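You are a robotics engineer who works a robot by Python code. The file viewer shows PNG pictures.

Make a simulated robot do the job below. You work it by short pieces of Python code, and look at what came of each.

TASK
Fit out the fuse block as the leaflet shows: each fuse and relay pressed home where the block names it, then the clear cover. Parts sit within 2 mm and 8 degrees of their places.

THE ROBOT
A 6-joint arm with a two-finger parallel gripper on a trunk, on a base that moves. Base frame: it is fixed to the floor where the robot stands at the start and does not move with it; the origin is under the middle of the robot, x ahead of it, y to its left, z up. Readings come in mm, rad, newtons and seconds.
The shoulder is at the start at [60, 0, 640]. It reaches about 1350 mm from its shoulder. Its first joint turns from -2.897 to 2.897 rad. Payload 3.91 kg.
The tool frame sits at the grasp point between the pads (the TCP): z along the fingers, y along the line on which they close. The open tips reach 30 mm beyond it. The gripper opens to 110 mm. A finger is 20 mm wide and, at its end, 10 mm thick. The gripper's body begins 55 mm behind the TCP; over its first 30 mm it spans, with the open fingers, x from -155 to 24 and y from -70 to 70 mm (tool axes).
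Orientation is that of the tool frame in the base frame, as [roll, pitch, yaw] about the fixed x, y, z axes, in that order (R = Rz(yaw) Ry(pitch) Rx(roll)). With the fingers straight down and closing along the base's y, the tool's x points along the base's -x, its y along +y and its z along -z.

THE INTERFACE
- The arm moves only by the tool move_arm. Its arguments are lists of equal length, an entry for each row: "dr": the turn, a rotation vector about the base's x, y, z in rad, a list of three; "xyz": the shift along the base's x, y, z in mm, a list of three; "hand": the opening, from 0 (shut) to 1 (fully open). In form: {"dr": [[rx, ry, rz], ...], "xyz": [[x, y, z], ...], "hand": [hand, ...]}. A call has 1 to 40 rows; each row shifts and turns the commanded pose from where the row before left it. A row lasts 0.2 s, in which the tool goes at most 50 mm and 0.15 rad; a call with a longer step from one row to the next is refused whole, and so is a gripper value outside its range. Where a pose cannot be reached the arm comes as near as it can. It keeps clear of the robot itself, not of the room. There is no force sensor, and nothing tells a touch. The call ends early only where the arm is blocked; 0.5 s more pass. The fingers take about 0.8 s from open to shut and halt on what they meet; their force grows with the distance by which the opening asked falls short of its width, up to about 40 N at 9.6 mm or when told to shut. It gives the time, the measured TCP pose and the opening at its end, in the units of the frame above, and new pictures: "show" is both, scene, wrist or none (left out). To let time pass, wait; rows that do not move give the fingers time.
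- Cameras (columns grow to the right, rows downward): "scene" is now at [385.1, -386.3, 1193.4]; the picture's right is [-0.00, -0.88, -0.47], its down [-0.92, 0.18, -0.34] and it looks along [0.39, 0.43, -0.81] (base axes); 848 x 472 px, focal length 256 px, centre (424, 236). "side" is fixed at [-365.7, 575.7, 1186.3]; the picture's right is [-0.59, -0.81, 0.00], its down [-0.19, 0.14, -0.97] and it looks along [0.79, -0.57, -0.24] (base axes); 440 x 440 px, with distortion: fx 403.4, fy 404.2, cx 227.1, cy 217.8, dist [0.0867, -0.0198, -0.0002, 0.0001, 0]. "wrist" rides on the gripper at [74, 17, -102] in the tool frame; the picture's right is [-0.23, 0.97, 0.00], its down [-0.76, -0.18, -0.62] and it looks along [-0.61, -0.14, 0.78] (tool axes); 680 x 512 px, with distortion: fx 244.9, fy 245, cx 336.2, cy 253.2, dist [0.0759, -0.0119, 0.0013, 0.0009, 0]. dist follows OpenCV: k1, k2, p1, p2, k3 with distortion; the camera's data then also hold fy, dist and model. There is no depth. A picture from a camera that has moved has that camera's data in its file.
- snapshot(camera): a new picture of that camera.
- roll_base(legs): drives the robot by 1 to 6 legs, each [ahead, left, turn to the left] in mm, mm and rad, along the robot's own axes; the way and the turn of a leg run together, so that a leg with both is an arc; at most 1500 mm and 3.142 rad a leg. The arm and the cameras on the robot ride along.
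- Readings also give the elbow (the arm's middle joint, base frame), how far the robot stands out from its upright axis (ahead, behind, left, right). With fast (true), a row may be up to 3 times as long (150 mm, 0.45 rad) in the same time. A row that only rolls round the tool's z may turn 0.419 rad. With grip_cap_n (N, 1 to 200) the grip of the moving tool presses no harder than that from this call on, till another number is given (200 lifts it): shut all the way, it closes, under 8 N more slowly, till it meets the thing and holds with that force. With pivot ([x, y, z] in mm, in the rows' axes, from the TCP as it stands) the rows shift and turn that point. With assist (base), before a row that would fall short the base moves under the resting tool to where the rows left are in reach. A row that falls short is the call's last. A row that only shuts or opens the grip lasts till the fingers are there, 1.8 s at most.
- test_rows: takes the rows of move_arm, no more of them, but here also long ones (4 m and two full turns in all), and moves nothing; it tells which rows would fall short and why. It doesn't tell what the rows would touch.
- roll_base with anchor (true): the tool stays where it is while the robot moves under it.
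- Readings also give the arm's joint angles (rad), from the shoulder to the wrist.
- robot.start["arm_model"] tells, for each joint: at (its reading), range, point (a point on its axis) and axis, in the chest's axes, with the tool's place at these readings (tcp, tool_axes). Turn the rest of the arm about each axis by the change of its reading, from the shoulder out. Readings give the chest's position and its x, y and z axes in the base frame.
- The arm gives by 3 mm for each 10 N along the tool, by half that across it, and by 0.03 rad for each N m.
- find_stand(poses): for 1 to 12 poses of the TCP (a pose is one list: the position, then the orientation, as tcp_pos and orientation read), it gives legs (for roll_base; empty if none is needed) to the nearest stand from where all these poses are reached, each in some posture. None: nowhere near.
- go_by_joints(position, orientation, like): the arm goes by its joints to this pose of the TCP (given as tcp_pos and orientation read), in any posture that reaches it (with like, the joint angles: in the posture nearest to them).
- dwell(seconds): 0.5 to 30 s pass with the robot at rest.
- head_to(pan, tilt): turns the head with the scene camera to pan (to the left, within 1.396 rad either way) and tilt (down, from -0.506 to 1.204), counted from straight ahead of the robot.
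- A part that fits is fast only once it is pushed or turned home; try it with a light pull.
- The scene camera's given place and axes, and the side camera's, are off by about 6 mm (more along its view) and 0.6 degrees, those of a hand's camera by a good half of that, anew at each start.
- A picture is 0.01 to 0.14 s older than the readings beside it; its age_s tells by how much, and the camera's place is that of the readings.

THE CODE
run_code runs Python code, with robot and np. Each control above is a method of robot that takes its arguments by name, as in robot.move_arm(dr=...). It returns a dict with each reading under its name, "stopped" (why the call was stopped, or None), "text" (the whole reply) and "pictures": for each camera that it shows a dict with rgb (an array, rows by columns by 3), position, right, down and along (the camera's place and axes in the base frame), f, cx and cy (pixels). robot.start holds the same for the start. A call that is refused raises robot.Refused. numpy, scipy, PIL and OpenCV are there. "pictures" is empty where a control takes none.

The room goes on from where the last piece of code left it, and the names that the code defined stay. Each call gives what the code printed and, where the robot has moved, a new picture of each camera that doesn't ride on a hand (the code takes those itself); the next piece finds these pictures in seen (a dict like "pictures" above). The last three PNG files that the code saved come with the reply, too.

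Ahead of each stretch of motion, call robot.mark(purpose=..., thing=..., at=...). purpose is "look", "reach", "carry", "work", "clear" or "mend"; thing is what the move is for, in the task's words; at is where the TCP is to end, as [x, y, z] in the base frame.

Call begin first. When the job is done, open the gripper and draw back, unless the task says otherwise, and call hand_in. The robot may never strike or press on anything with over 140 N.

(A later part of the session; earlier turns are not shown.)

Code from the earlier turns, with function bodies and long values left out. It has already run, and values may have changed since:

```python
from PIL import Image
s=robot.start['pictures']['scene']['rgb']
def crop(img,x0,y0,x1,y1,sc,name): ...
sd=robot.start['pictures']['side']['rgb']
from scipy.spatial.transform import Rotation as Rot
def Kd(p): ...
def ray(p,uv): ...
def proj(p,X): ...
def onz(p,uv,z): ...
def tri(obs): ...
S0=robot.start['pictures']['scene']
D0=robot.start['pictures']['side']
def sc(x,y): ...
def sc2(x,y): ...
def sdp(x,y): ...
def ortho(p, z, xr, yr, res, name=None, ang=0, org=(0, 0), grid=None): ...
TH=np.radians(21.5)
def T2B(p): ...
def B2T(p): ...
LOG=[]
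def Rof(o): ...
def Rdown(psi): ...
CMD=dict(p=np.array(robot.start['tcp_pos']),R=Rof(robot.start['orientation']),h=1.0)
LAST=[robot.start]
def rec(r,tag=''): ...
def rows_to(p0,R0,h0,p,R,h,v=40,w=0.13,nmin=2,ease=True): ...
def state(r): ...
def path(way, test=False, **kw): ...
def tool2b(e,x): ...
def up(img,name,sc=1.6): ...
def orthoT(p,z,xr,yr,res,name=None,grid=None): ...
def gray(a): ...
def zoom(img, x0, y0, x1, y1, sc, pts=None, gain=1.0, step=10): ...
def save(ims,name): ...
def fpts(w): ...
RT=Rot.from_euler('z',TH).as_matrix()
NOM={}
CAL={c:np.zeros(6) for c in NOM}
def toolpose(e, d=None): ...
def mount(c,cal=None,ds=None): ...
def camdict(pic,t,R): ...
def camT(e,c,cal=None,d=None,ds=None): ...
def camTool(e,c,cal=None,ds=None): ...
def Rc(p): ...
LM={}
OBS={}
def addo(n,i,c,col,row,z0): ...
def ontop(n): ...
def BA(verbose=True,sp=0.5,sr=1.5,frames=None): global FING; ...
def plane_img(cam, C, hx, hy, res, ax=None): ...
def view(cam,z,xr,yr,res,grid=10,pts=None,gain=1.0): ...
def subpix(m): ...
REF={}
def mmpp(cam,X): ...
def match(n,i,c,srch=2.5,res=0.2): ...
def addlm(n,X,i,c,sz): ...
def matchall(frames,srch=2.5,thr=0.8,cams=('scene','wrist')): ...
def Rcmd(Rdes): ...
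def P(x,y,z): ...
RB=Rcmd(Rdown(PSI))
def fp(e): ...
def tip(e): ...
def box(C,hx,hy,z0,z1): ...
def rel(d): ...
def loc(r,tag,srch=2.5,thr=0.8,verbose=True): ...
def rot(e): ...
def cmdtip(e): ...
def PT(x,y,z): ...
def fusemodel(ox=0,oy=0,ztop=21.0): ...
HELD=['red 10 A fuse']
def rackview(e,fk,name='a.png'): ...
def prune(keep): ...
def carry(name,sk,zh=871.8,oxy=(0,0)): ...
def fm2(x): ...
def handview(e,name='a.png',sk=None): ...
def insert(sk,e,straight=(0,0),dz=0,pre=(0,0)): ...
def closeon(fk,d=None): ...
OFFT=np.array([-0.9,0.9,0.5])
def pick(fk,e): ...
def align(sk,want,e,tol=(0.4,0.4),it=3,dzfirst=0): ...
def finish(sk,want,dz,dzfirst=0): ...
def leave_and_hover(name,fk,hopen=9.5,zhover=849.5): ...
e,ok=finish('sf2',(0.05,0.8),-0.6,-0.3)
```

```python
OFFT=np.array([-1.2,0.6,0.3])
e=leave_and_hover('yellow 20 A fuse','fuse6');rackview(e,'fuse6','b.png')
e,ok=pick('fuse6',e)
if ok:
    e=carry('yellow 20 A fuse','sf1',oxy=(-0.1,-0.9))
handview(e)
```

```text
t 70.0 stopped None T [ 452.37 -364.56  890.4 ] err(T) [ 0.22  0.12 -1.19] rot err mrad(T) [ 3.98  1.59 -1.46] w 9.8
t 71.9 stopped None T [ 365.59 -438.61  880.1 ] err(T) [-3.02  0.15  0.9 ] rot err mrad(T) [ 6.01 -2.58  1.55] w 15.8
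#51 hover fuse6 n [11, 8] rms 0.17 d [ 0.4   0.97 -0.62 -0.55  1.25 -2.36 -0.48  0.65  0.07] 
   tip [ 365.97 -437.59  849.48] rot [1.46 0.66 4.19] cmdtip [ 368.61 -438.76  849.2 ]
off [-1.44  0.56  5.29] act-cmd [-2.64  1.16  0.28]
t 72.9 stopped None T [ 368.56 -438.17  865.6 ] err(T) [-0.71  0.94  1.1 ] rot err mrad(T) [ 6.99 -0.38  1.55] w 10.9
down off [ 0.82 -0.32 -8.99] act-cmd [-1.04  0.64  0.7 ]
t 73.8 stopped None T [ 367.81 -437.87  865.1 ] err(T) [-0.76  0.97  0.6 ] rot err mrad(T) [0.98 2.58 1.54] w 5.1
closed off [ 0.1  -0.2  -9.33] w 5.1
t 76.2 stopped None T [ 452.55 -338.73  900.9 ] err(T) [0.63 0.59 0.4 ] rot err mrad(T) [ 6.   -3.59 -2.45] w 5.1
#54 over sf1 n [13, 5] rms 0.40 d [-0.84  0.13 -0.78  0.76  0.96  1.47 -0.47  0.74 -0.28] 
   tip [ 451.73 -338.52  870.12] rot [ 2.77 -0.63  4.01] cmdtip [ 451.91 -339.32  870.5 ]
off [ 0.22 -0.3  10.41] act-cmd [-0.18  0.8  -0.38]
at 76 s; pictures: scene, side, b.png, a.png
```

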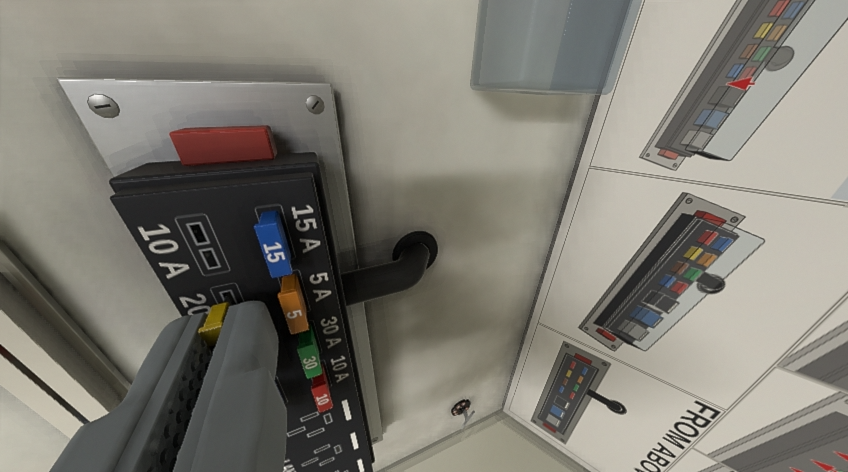

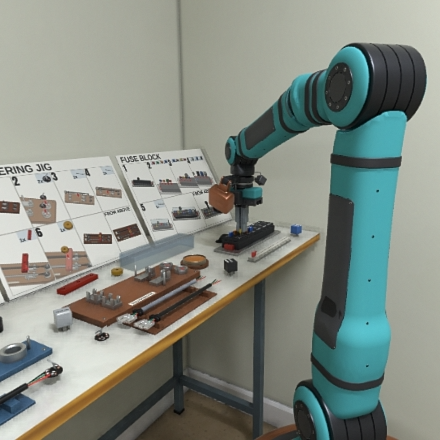

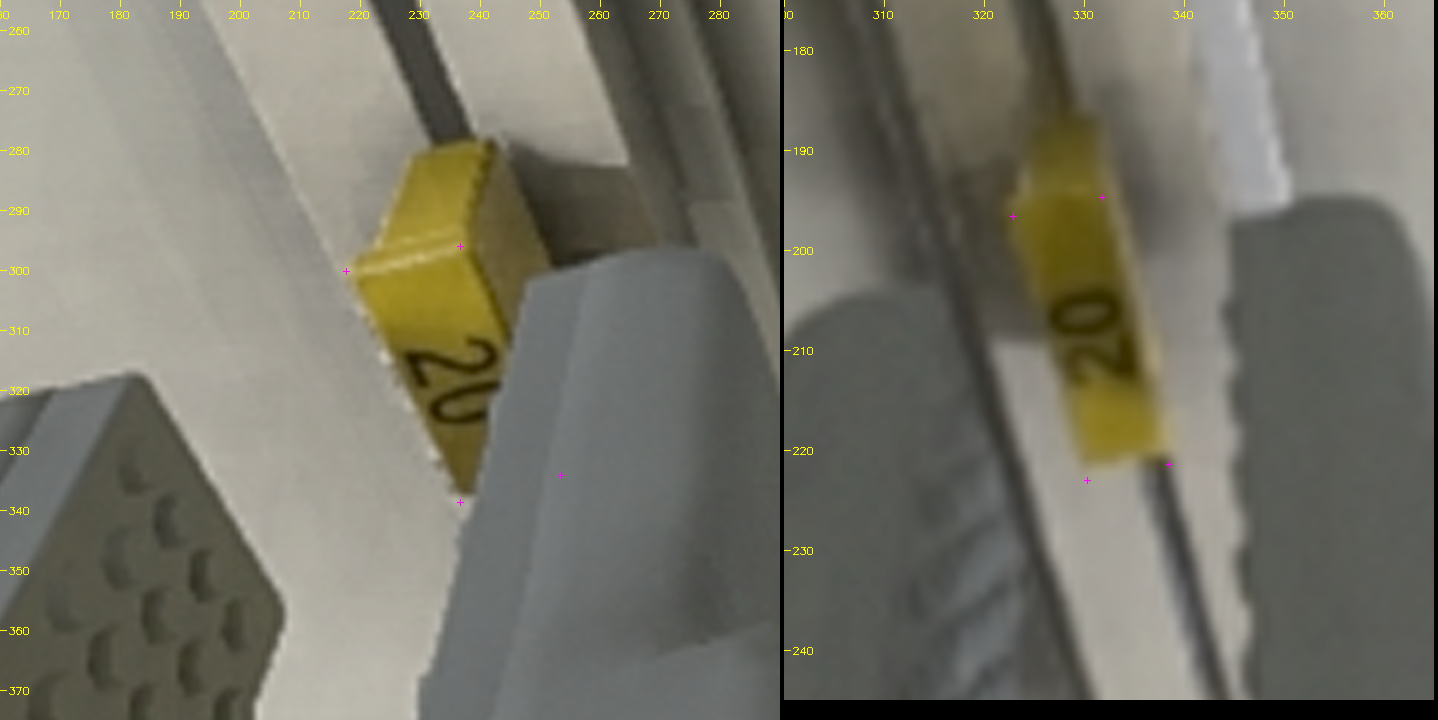

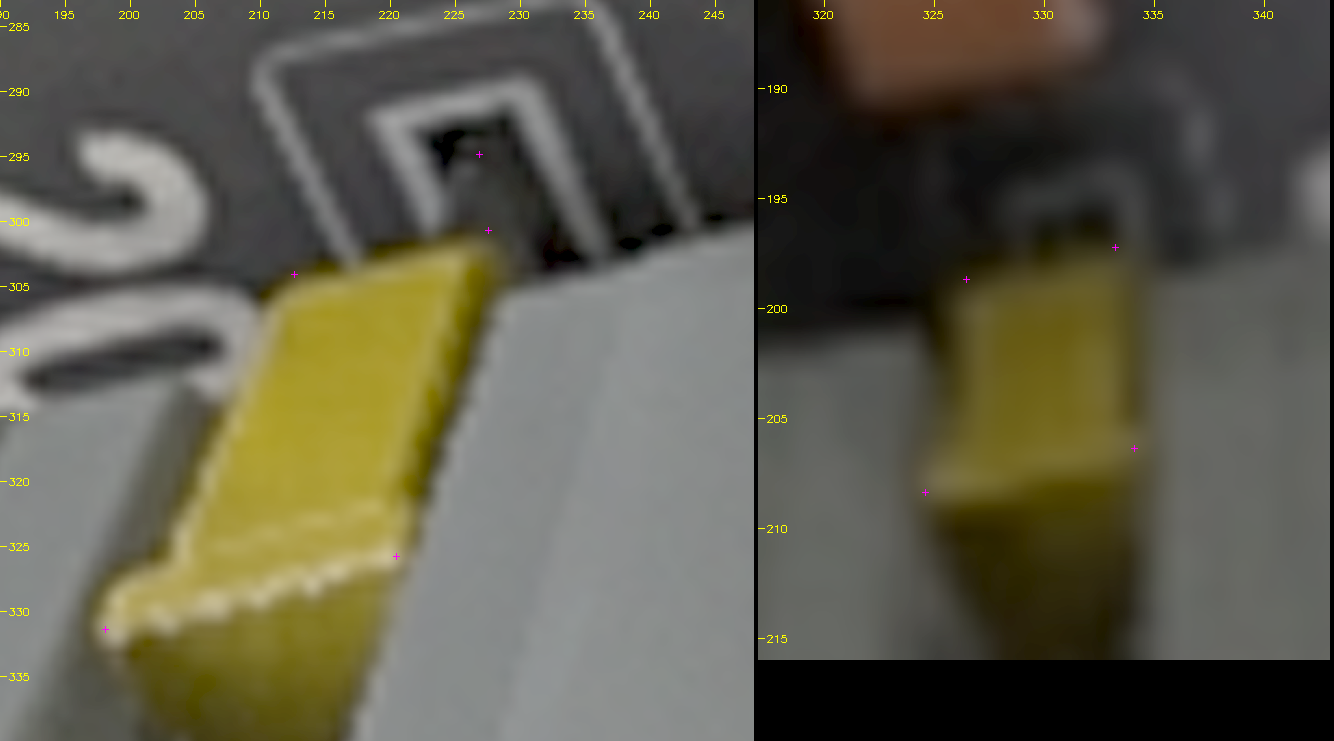

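```python
def align(sk,want,e,tol=(0.4,0.4),it=3,dzfirst=0):
    for k in range(it):
        d=np.array(want)-(tip(e)-LM[sk])[:2]
        if (abs(d)<tol).all(): return e,True
        r=path([dict(p=rel((*(d*.8),dzfirst if k==0 else 0))),dict(n=2)]);e=loc(r,'align '+sk,verbose=False);print('  off',tip(e)-LM[sk],'act-cmd',tip(e)-cmdtip(e),rot(e))
    return e,bool((abs(np.array(want)-(tip(e)-LM[sk])[:2])<np.array(tol)+.1).all())
def finish(sk,want,dz,dzfirst=0):
    e,ok=align(sk,want,LOG[-1],tol=(.62,.58),dzfirst=dzfirst)
    if ok: e,ok=insert(sk,e,dz=dz,pre=0.6*(np.array(want)-(tip(e)-LM[sk])[:2]))
    print(ok);handview(e);return e,ok
e,ok=finish('sf1',(0.2,0.15),-0.2)
```

```text
t 77.4 stopped None T [ 451.84 -338.34  896.  ] err(T) [-0.06  0.7   4.41] rot err mrad(T) [ 4.99  0.6  -0.45] w 5.1
  in: off [ 0.21 -0.23  6.76] act-cmd [-0.18  0.6   4.88] [3.26 0.67 4.17]
t 78.3 stopped None T [ 451.3  -338.88  893.  ] err(T) [-0.6   0.16  7.91] rot err mrad(T) [ 5.   -2.59 -1.45] w 5.1
  home: off [ 0.11 -0.02  2.66] act-cmd [-0.28  0.81  7.28] [ 3.24 -3.03  4.26]
True
at 78 s; pictures: scene, side, a.png
```

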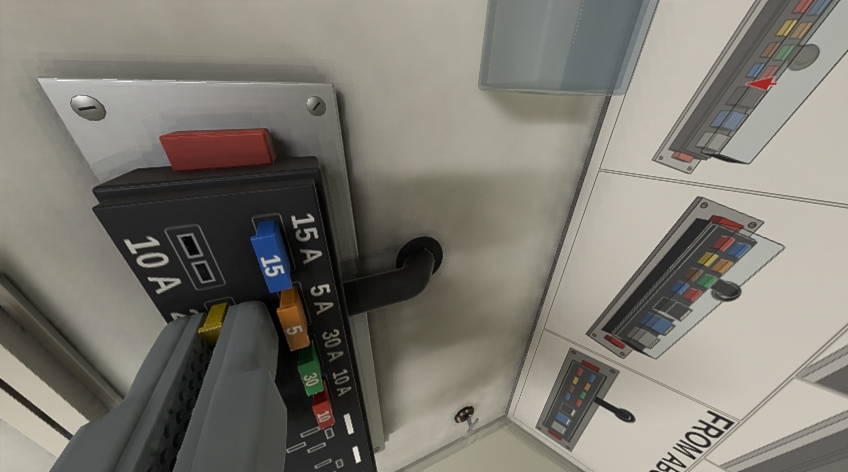

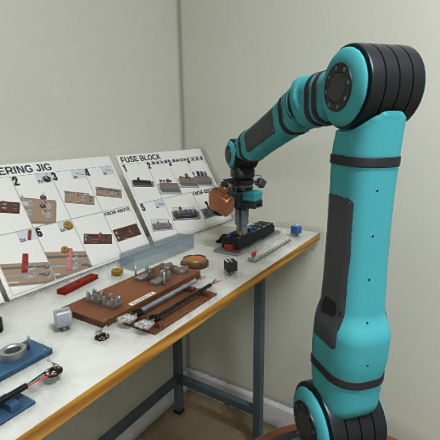

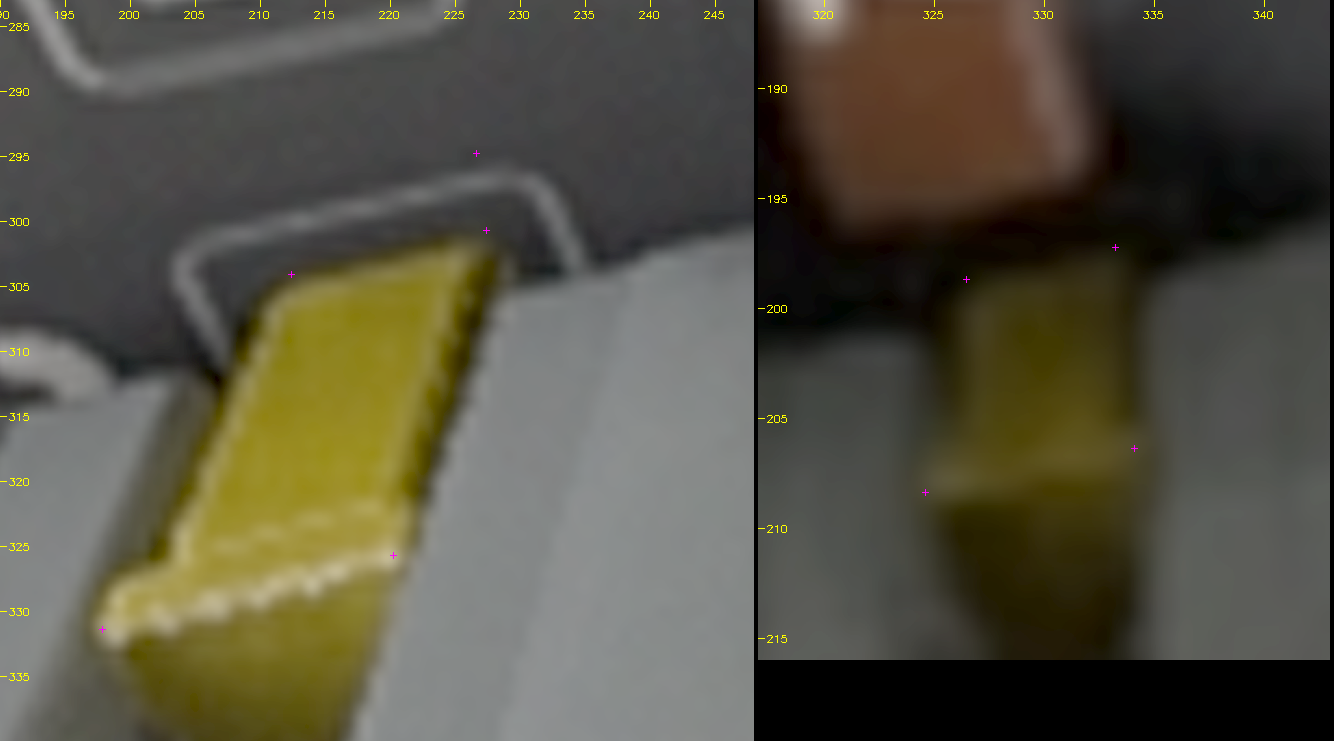

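```python
OFFT=np.array([-1.0,1.0,0.3])
e=leave_and_hover('red 10 A fuse','fuse0');rackview(e,'fuse0','b.png');IH0=len(LOG)-1
Image.fromarray(e['scene']['rgb']).save('c.png')
e,ok=pick('fuse0',e)
if ok:
    e=carry('red 10 A fuse','sf0',oxy=(-0.1,-0.7))
handview(e)
```

```text
t 79.2 stopped None T [ 450.93 -339.27  893.2 ] err(T) [-0.97 -0.23  1.14] rot err mrad(T) [ 6.99 -0.4  -1.45] w 9.8
t 81.3 stopped None T [ 366.99 -256.34  879.8 ] err(T) [-0.7   3.16  0.6 ] rot err mrad(T) [ 4.99 -0.4  -1.45] w 16.0
#57 hover fuse0 n [9, 4] rms 0.18 d [-0.09 -0.75 -0.09  1.2   0.08  0.08 -0.35 -0.24  0.21] 
   tip [ 366.85 -257.02  849.71] rot [2.2  1.67 3.63] cmdtip [ 367.69 -259.5   849.2 ]
off [0.16 1.48 5.64] act-cmd [-0.84  2.48  0.51]
t 82.3 stopped None T [ 367.88 -259.27  867.1 ] err(T) [0.32 0.91 2.6 ] rot err mrad(T) [ 7.   -2.58 -1.45] w 11.6
down off [-0.3  -0.35 -8.5 ] act-cmd [-1.17  1.33  1.07]
t 82.9 stopped None T [ 367.6 -259.7  867.1] err(T) [0.05 0.48 2.6 ] rot err mrad(T) [ 7.   -1.4  -1.45] w 5.2
closed off [ 0.9  -1.11 -6.97] w 5.2
t 85.4 stopped None T [ 452.14 -311.92  901.5 ] err(T) [0.33 0.18 1.  ] rot err mrad(T) [ 7.   -2.58 -1.45] w 5.1
#60 over sf0 n [9, 5] rms 0.27 d [-0.83  0.19 -0.21  3.65  2.5   0.13 -0.4   0.01 -0.39] 
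   tip [ 451.25 -311.53  871.29] rot [6.66 1.91 3.67] cmdtip [ 451.82 -312.09  870.5 ]
off [-0.17 -0.33 11.6 ] act-cmd [-0.57  0.57  0.79]
at 85 s; pictures: scene, side, b.png, c.png, a.png
```

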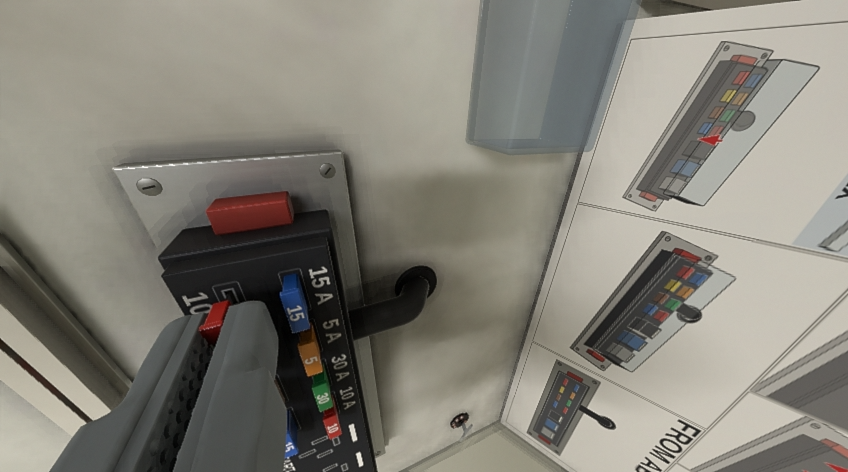

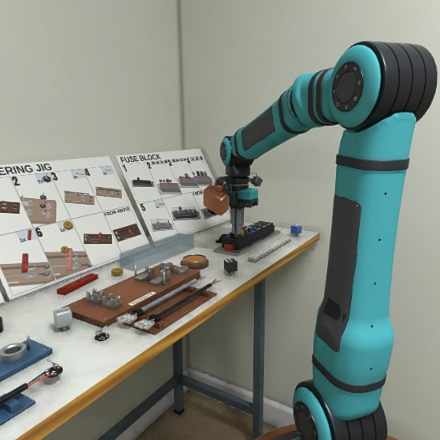

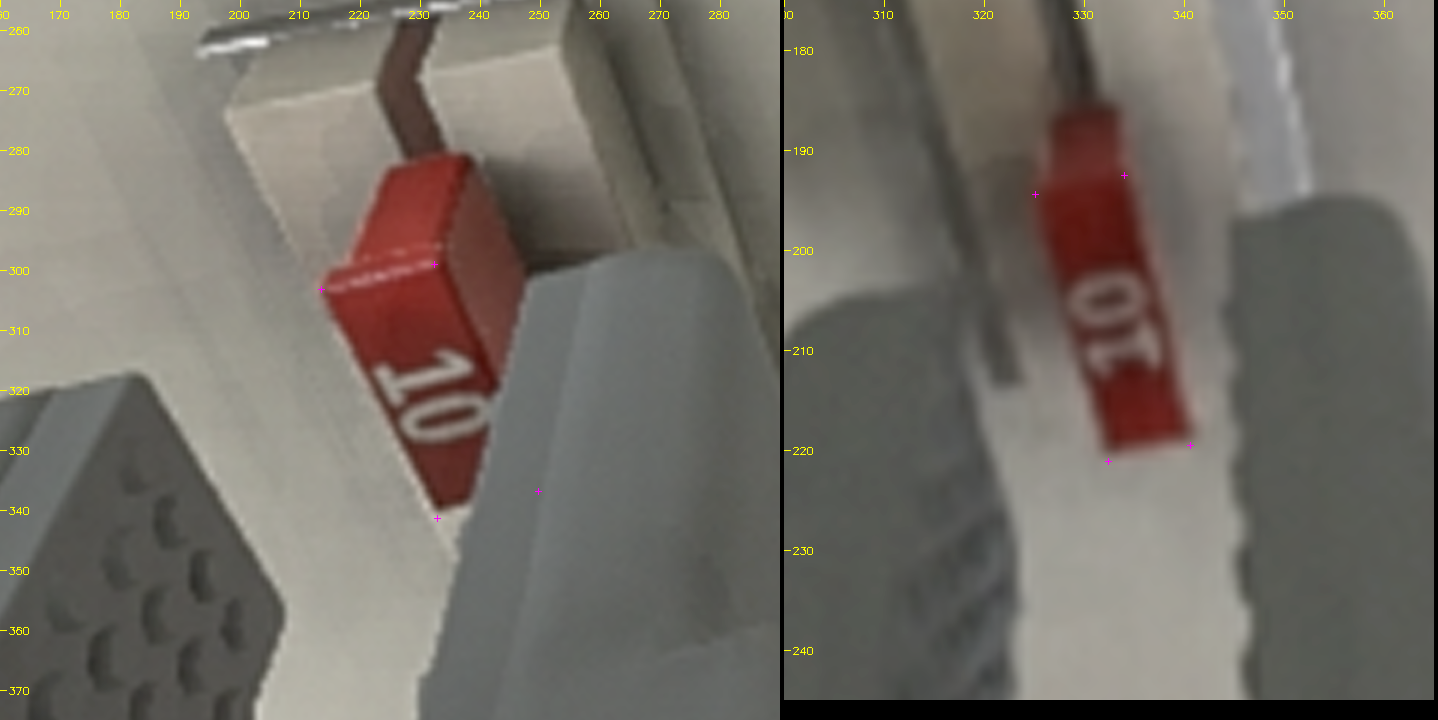

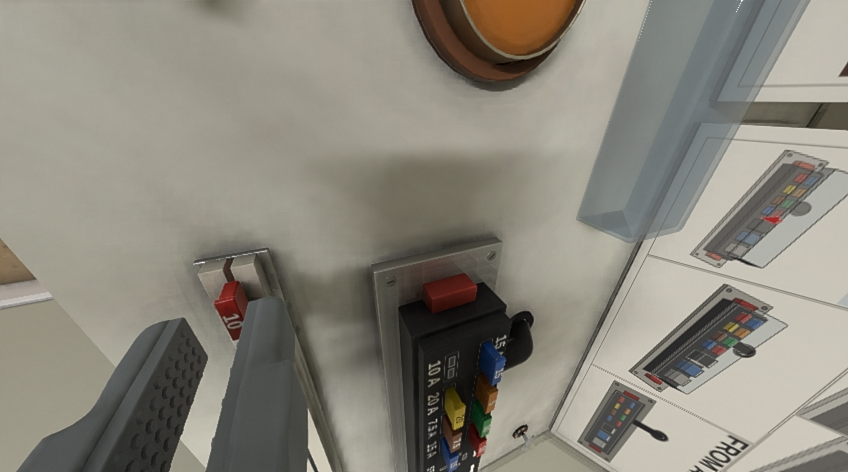

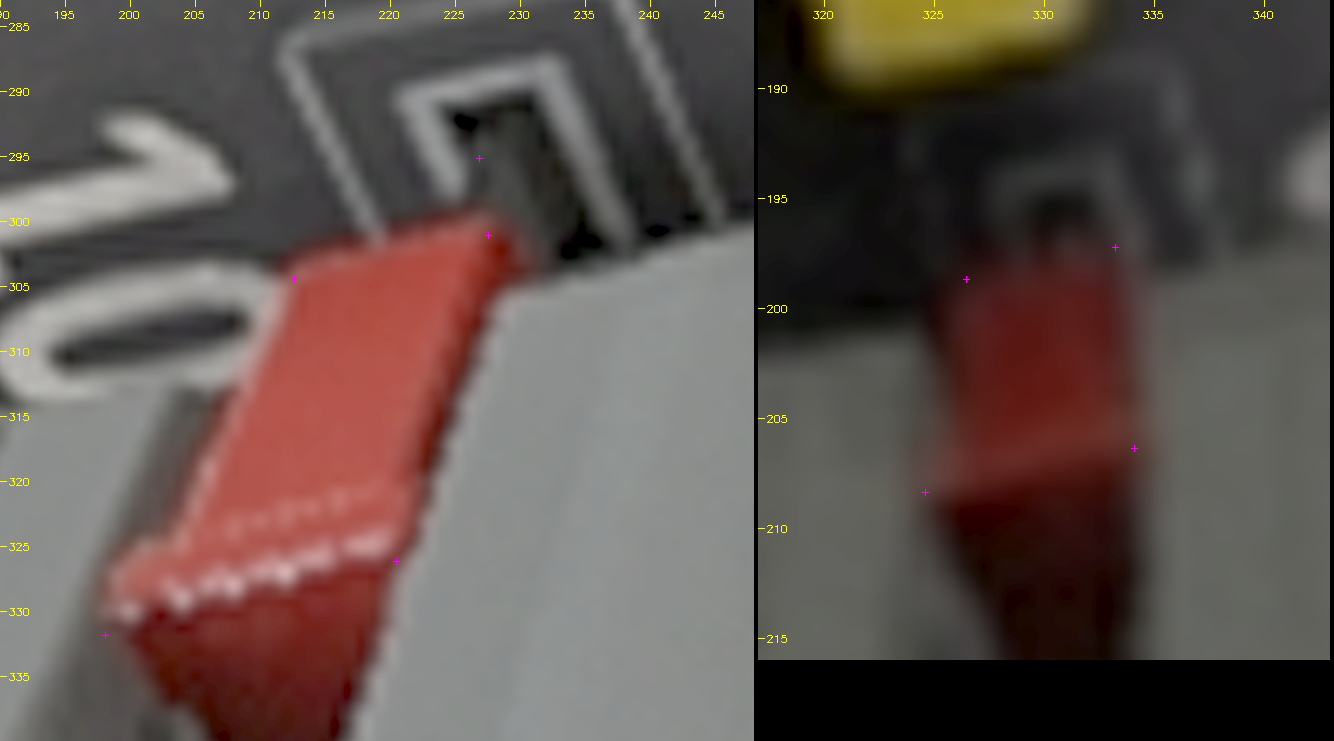

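```python
e,ok=finish('sf0',(-0.1,-0.1),0.55)
```

```text
t 86.7 stopped None T [ 451.04 -311.16  896.7 ] err(T) [-0.81  0.79  5.55] rot err mrad(T) [ 5.   -1.4  -1.45] w 5.1
  in: off [-0.14 -0.11  7.15] act-cmd [-0.58  0.65  5.7 ] [4.36 2.88 3.53]
t 87.6 stopped None T [ 451.14 -312.27  892.8 ] err(T) [-0.71 -0.32  8.15] rot err mrad(T) [ 7.   -1.4  -1.45] w 5.1
  home: off [-0.1  -0.38  3.6 ] act-cmd [-0.54  0.38  8.64] [6.59 3.38 3.75]
True
at 88 s; pictures: scene, side, a.png
```

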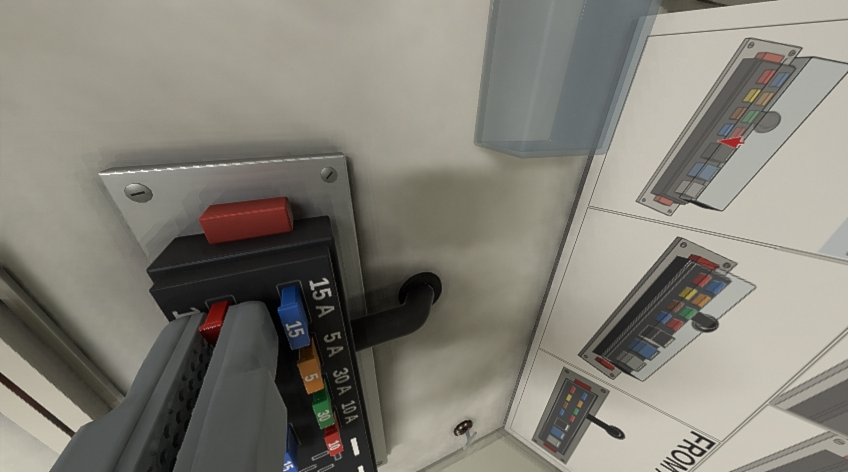

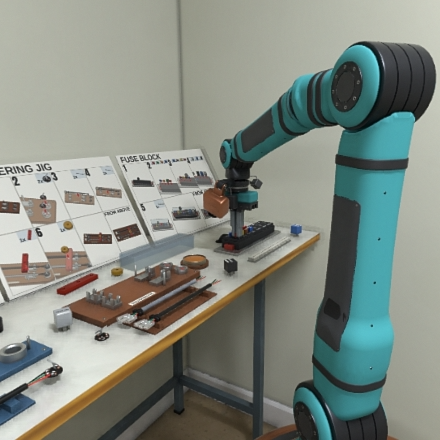

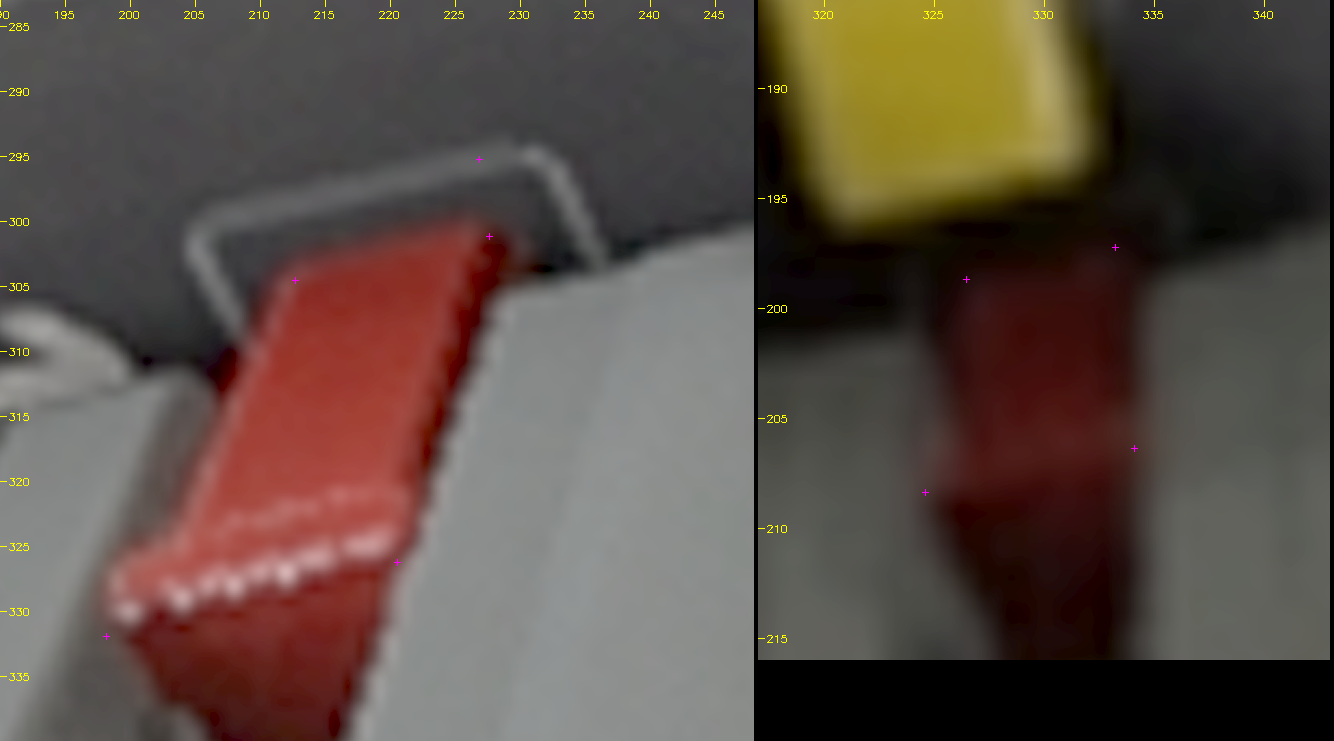

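```python
def toT(p): 
    return camdict(p,RT.T@np.array(p['position']),RT.T@Rc(p))
dcam=NOM['scene'][1].T@CAL['scene'][:3];print(dcam)
S0T=toT(S0);R0=Rc(S0T);S0T=camdict(S0,S0T['position']+R0@dcam,R0@Rot.from_rotvec(CAL['scene'][3:]*1e-3).as_matrix())
DT=toT(D0)
zr=861
save([view(S0T,zr,(330,410),(-570,-490),0.2),view(camT(LOG[16],'wrist'),zr,(330,410),(-570,-490),0.2),view(camT(LOG[2],'scene'),zr,(330,410),(-570,-490),0.2),view(camT(LOG[1],'scene'),zr,(330,410),(-570,-490),0.2)],'a.png')
save([view(S0T,zr,(330,410),(-170,-90),0.2),view(camT(LOG[0],'wrist'),zr,(330,410),(-170,-90),0.2),zoom(sd,215,250,248,283,12)],'b.png')
save([view(S0T,zr,(430,550),(190,310),0.3),view(DT,zr,(430,550),(190,310),0.3),zoom(sd,45,298,80,338,10),zoom(s,185,340,220,370,12)],'c.png')
```

```text
[  4.38  -3.   -15.85]
at 88 s; pictures: a.png, b.png, c.png
```

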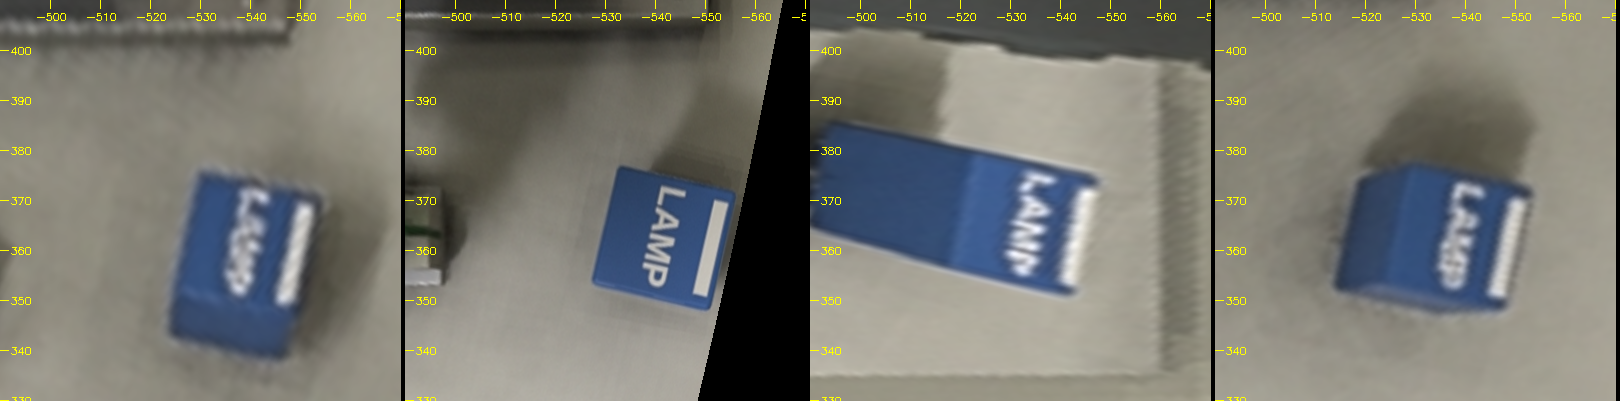

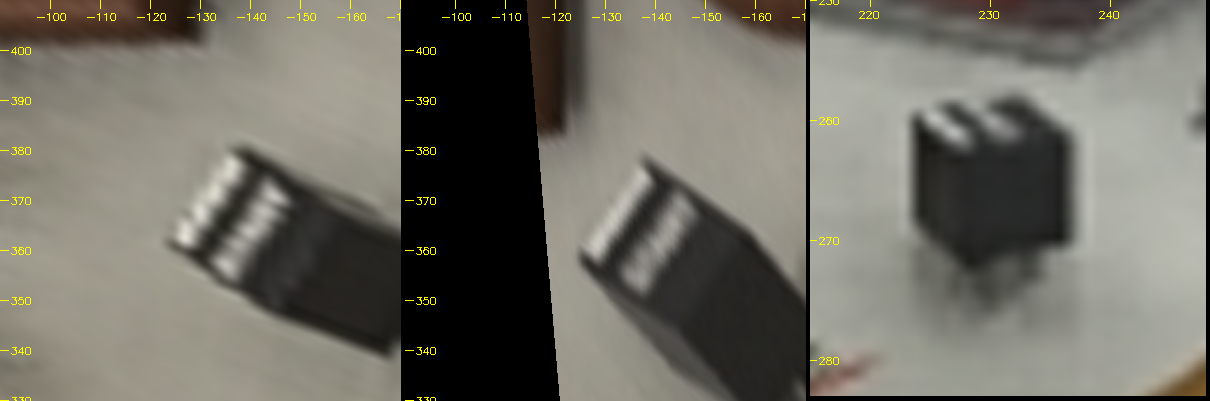

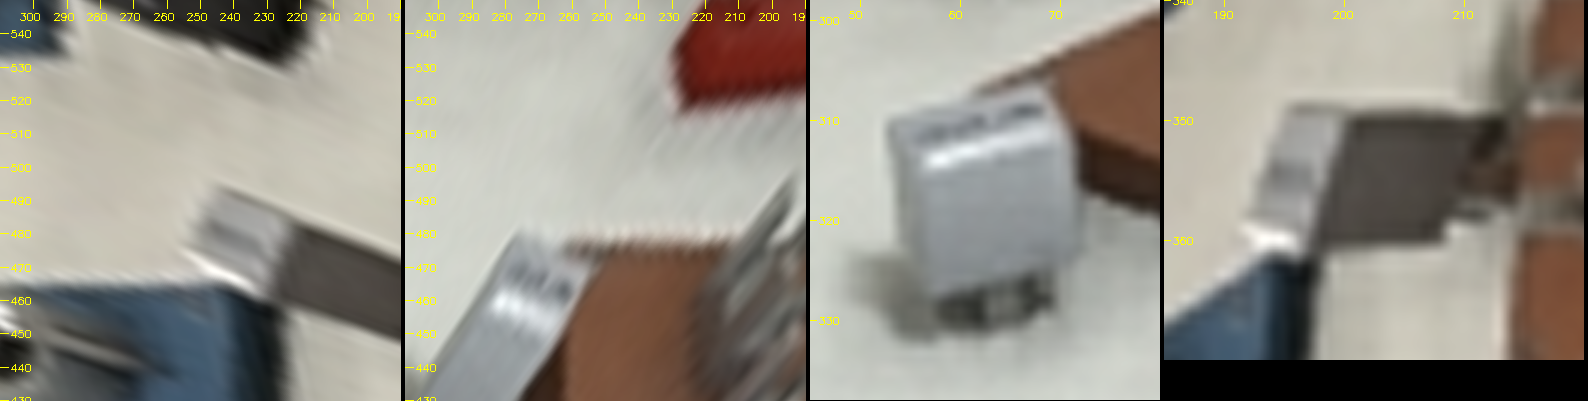

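```python
e=LOG[1]
save([zoom(e['wrist']['rgb'],110,70,200,160,6),zoom(e['scene']['rgb'],410,150,510,240,6)],'a.png')
save([zoom(e['wrist']['rgb'],240,0,310,140,5),zoom(e['scene']['rgb'],270,150,380,310,4.4),zoom(LOG[0]['scene']['rgb'],270,0,420,230,3)],'b.png')
save([zoom(LOG[2]['scene']['rgb'],240,355,340,455,6),zoom(LOG[2]['scene']['rgb'],0,225,150,275,5)],'c.png')
```

```text
at 88 s; pictures: a.png, b.png, c.png
```

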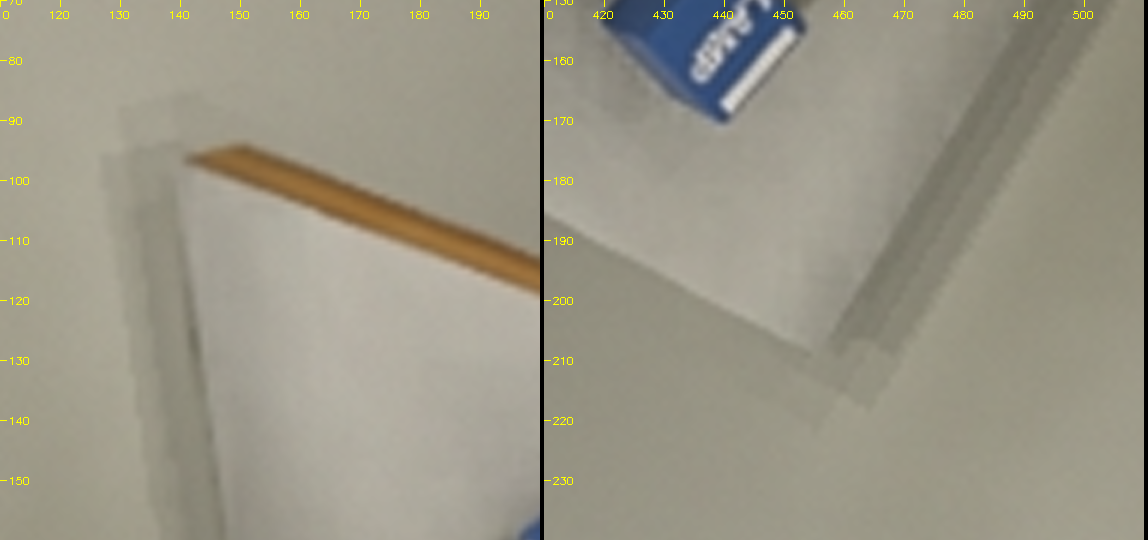

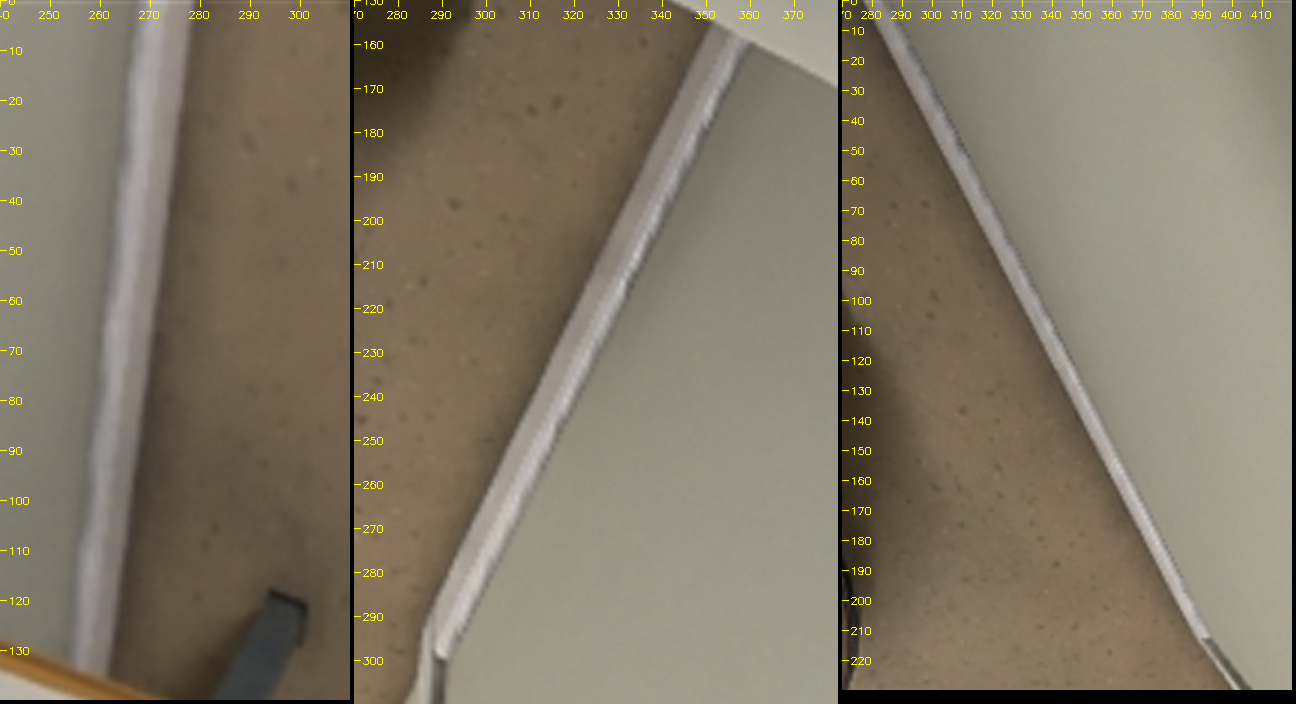

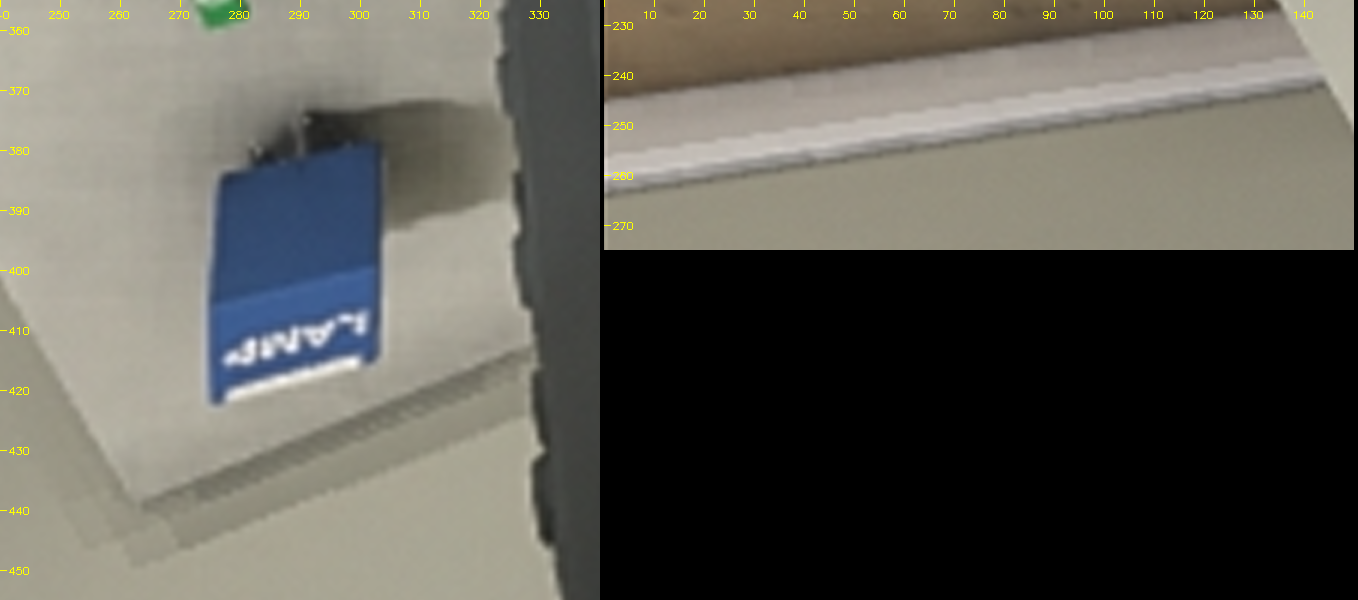

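```python
C=lambda i,c:camT(LOG[i],c)
print('table corner',tri([(C(1,'wrist'),(140.5,96.5)),(C(1,'scene'),(455.5,209.5)),(C(2,'scene'),(263,440)),(S0T,(605.3,231.5))]))
for nm,c,uvs in [('w1',C(1,'wrist'),[(265.5,10),(255,120)]),('s1',C(1,'scene'),[(360,160),(293,297)]),('s0',C(0,'scene'),[(290,4),(392,210)]),('s2',C(2,'scene'),[(0,264),(140,242.3)])]:
    for z in(80,100): print(nm,'wall edge z',z,[onz(c,uv,z)[:2] for uv in uvs])
for nm,c,uvs in [('w1',C(1,'wrist'),[(277.5,10),(263,120)]),('s1',C(1,'scene'),[(350.5,156),(286,292)]),('s0',C(0,'scene'),[(280,4),(388,212)]),('s2',C(2,'scene'),[(0,245),(130,227.5)])]:
    print(nm,'foot',[onz(c,uv,0)[:2] for uv in uvs])
addlm('BLUE',(362.5,-541.8,855.5),16,'wrist',(11,11))
for it in range(2):
    matchall([1,2],srch=4,thr=0.7)
    ob=[(C(k[1],k[2]),uv) for k,uv in OBS.items() if k[0]=='BLUE'];X,rr=tri(ob);print(X,rr);LM['BLUE']=X
save([view(c,X[2],(340,385),(-565,-520),0.1,grid=5) for c in(C(16,'wrist'),C(2,'scene'),C(1,'scene'))],'a.png')
```

```text
table corner (array([ 312.91, -625.38,  822.13]), [1.2, 1.17, 1.97, 2.07])
w1 wall edge z 80 [array([ 181.57, -651.78]), array([ 494.04, -646.89])]
w1 wall edge z 100 [array([ 181.68, -647.61]), array([ 488.49, -642.81])]
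s1 wall edge z 80 [array([ 248.02, -652.45]), array([-440.35, -653.95])]
s1 wall edge z 100 [array([ 249.73, -647.51]), array([-425.58, -648.98])]
s0 wall edge z 80 [array([ 338.91, -650.36]), array([-439.67, -646.15])]
s0 wall edge z 100 [array([ 334.93, -648.42]), array([-429.6 , -644.27])]
s2 wall edge z 80 [array([-385.48, -656.51]), array([ -98.27, -653.2 ])]
s2 wall edge z 100 [array([-368.47, -648.31]), array([ -87.24, -645.07])]
w1 foot [array([ 167.19, -631.09]), array([ 504.47, -631.76])]
s1 foot [array([ 237.38, -630.44]), array([-478.6 , -634.34])]
s0 foot [array([ 363.19, -629.03]), array([-479.09, -630.65])]
s2 foot [array([-423.78, -632.56]), array([-144.84, -630.79])]
[ 362.48 -541.81  855.92] [0.03, 0.08, 0.05, 0.05]
[ 362.47 -541.82  855.89] [0.03, 0.07, 0.06, 0.06]
at 88 s; pictures: a.png
```

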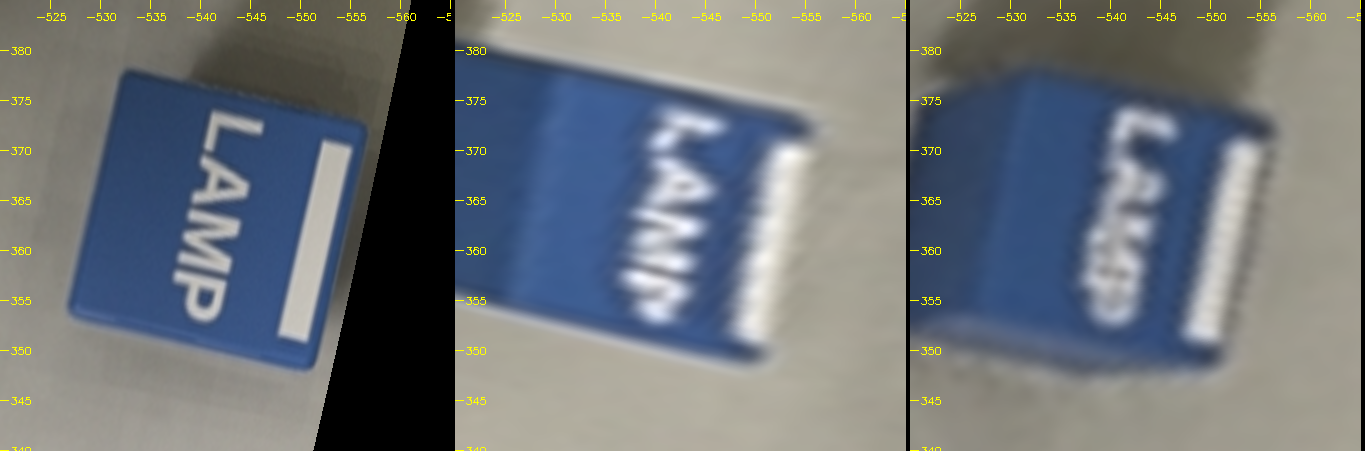

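```python
del REF['BLUE']
for k in [k for k in OBS if k[0]=='BLUE']: del OBS[k]
def RT_(phi): return Rcmd(Rdown(TH+np.radians(phi)))
def test_long(way):
    p0,R0=CMD['p'],CMD['R'];DR=[];XYZ=[]
    for p,R in way:
        DR.append([float(x) for x in Rot.from_matrix(R@R0.T).as_rotvec()]);XYZ.append([float(x) for x in p-p0]);p0,R0=p,R
    print(robot.test_rows(dr=DR,xyz=XYZ,hand=[.4]*len(DR))['text'])
print(LAST[0]['text'])
for ph in(322,326,330): test_long([(PT(451,-311,900),RB),(PT(365,-140,900),RT_(ph)),(PT(365,-140,842),RT_(ph))])
test_long([(PT(451,-311,930),RB),(PT(480,250,930),RT_(331)),(PT(480,250,842),RT_(331)),(PT(480,250,940),RT_(331)),(PT(462,-500,930),RT_(180)),(PT(462,-500,870),RT_(180)),(PT(362,-542,842),RT_(168))])
X,rr=tri([(S0T,(196.3,355)),(DT,(61.5,310.8))]);print(X,rr,onz(S0T,(196.3,355),855.9),onz(DT,(61.5,310.8),855.9))
print(proj(DT,LM['BLUE']),proj(DT,LM['xscrew0']))
save(zoom(sd,205,210,310,260,12,proj(DT,[LM['BLUE'],LM['xscrew0'],LM['fuse0'],LM['fuse7']])),'a.png')
```

```text
time_s: 87.6
tcp_pos: [534.2, -125.2, 892.8]
orientation: [3.141, 0.003, -1.192]
width: 5.1
joint angles: [0.257, -0.148, 0.0, 2.049, 0.002, 1.246, -2.208]
elbow: [20.1, 9.5, 1232.5]
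joints allow a turn about the tool's z of: [5.061, -0.698]
robot x, y, heading: [-0.3, -1.7, -0.002]
stands out: [596.0, 305.0, 305.0, 305.0]
chest position: [60.1, -0.7, 639.1]
chest axes: [[1.0, 0.0001, -0.0009], [-0.0001, 1.0, 0.0001], [0.0009, -0.0001, 1.0]]
head pan, tilt: [-0.4, 0.497]
every row is in reach
every row is in reach
every row is in reach
every row is in reach
[484.16 257.92 850.55] [0.34, 0.34] [480.42 246.99 855.9 ] [473.71 264.76 855.9 ]
[[298.33 222.94]] [[238.48 249.49]]
at 88 s; pictures: scene, side, a.png
```

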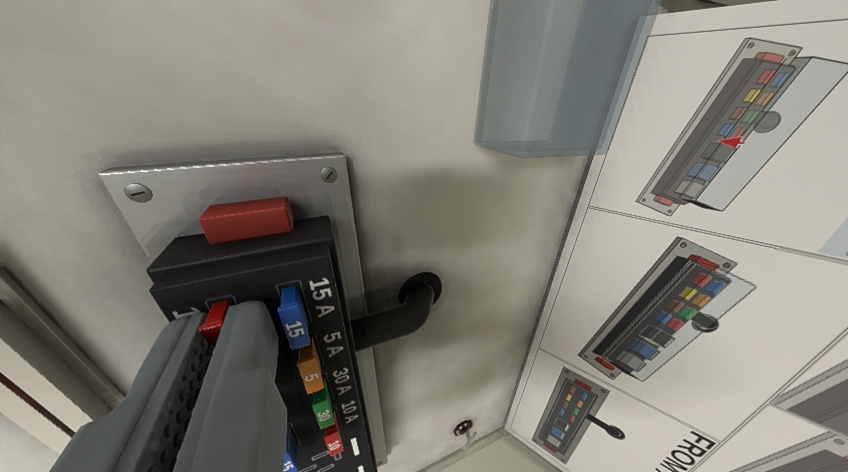

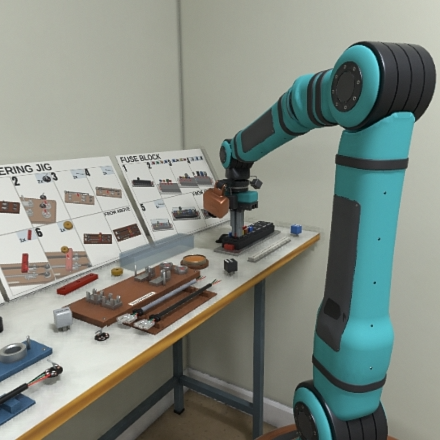

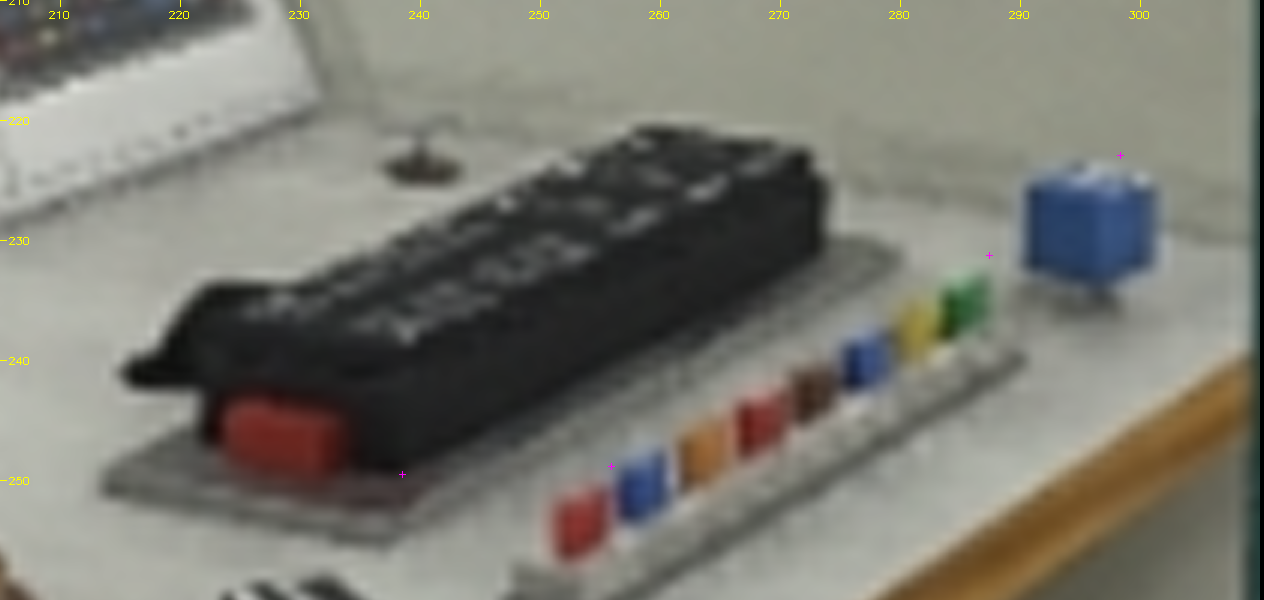

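```python
X,rr=tri([(S0T,(196.3,355)),(DT,(63.9,308.6))]);print(X,rr)
G0=np.array([478.,249.])
def release(hopen):
    e=LOG[-1];robot.mark(purpose='clear',thing=HELD[0],at=list(CMD['p']+[0,0,30]))
    un=(tip(e)-cmdtip(e))[2]-0.3
    return path([dict(p=rel((0,0,un))),dict(h=hopen)])
from scipy.interpolate import PchipInterpolator
def flow(pts,phi0,phi1,h0,h1,rs=(0.1,0.9),hs=(0.2,0.8),v=42,w=0.135,v0=7,v1=5,acc=14):
    # smooth path through T-frame fingertip points; yaw and opening blend in between the given fractions of the way
    pts=np.array(pts,float);L=np.r_[0,np.cumsum(np.linalg.norm(np.diff(pts,axis=0),axis=1))];f=PchipInterpolator(L,pts)
    ss=np.linspace(0,L[-1],2000);Q=f(ss);S=np.r_[0,np.cumsum(np.linalg.norm(np.diff(Q,axis=0),axis=1))];u=S/S[-1]
    def bl(a,b):
        t=np.clip((u-a)/(b-a),0,1);return 0.5*t+0.5*t*t*(3-2*t)
    ph=phi0+(phi1-phi0)*bl(*rs);hh=h0+(h1-h0)*bl(*hs)
    vm=np.minimum(v,np.minimum(np.sqrt(v0**2+2*acc*S),np.sqrt(v1**2+2*acc*0.7*(S[-1]-S))))
    dt=np.maximum(np.diff(S)/vm[1:],abs(np.radians(np.diff(ph)))/w);T=np.r_[0,np.cumsum(dt)];n=int(np.ceil(T[-1]))
    way=[]
    for t in np.linspace(0,T[-1],n+1)[1:]:
        q=[np.interp(t,T,Q[:,k]) for k in range(3)]
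        way.append(dict(p=T2B(np.array(q)+[0,0,30]),R=RT_(np.interp(t,T,ph)),h=float(np.interp(t,T,hh)),v=50))
    return way
def rows_to(p0,R0,h0,p,R,h,v=40,w=0.149,nmin=2,ease=True):
    d=p-p0; rv=Rot.from_matrix(R@R0.T).as_rotvec()
    n=max(nmin,int(np.ceil(max(np.linalg.norm(d)/v,np.linalg.norm(rv)/w))))
    if ease and n>=3:
        n+=1; wt=np.ones(n); wt[0]=wt[-1]=.5
    else: wt=np.ones(n)
    wt/=wt.sum(); cs=np.cumsum(wt)
    return [list(rv*a) for a in wt],[list(d*a) for a in wt],[float(h0+(h-h0)*a) for a in cs]
def ct(): return B2T(CMD['p'])-[0,0,30]
release(9.5);c=ct()
robot.mark(purpose='reach',thing='HORN relay',at=list(T2B((*G0,872))))
way=flow([c,c+[0,0,18],c+[0,25,48],(460,-100,930),(474,180,928),(478,240,905),(478,249,884)],270.23,331,9.5,46,rs=(0.08,0.85),hs=(0.1,0.6))
print(len(way));r=path(way+[dict(n=1)])
e=rec(r,'over grey');e['d']=np.zeros(6);e['ds']=np.array([-.4,0,0.]);IG=len(LOG)-1
up(e['wrist']['rgb'][:300],'b.png',2)
save([view(C(IG,c),855.9,(440,520),(210,290),0.14) for c in('scene','wrist')],'a.png')
```

```text
[482.81 253.57 852.93] [0.07, 0.07]
t 88.4 stopped None T [ 451.05 -311.7   892.4 ] err(T) [-0.81  0.26 -0.59] rot err mrad(T) [ 0.97  4.58 -0.47] w 9.9
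18
t 93.1 stopped None T [478.07 248.04 913.9 ] err(T) [ 0.07 -0.96 -0.1 ] rot err mrad(T) [ 2.89  5.47 -2.1 ] w 45.9
at 93 s; pictures: scene, side, b.png, a.png
```

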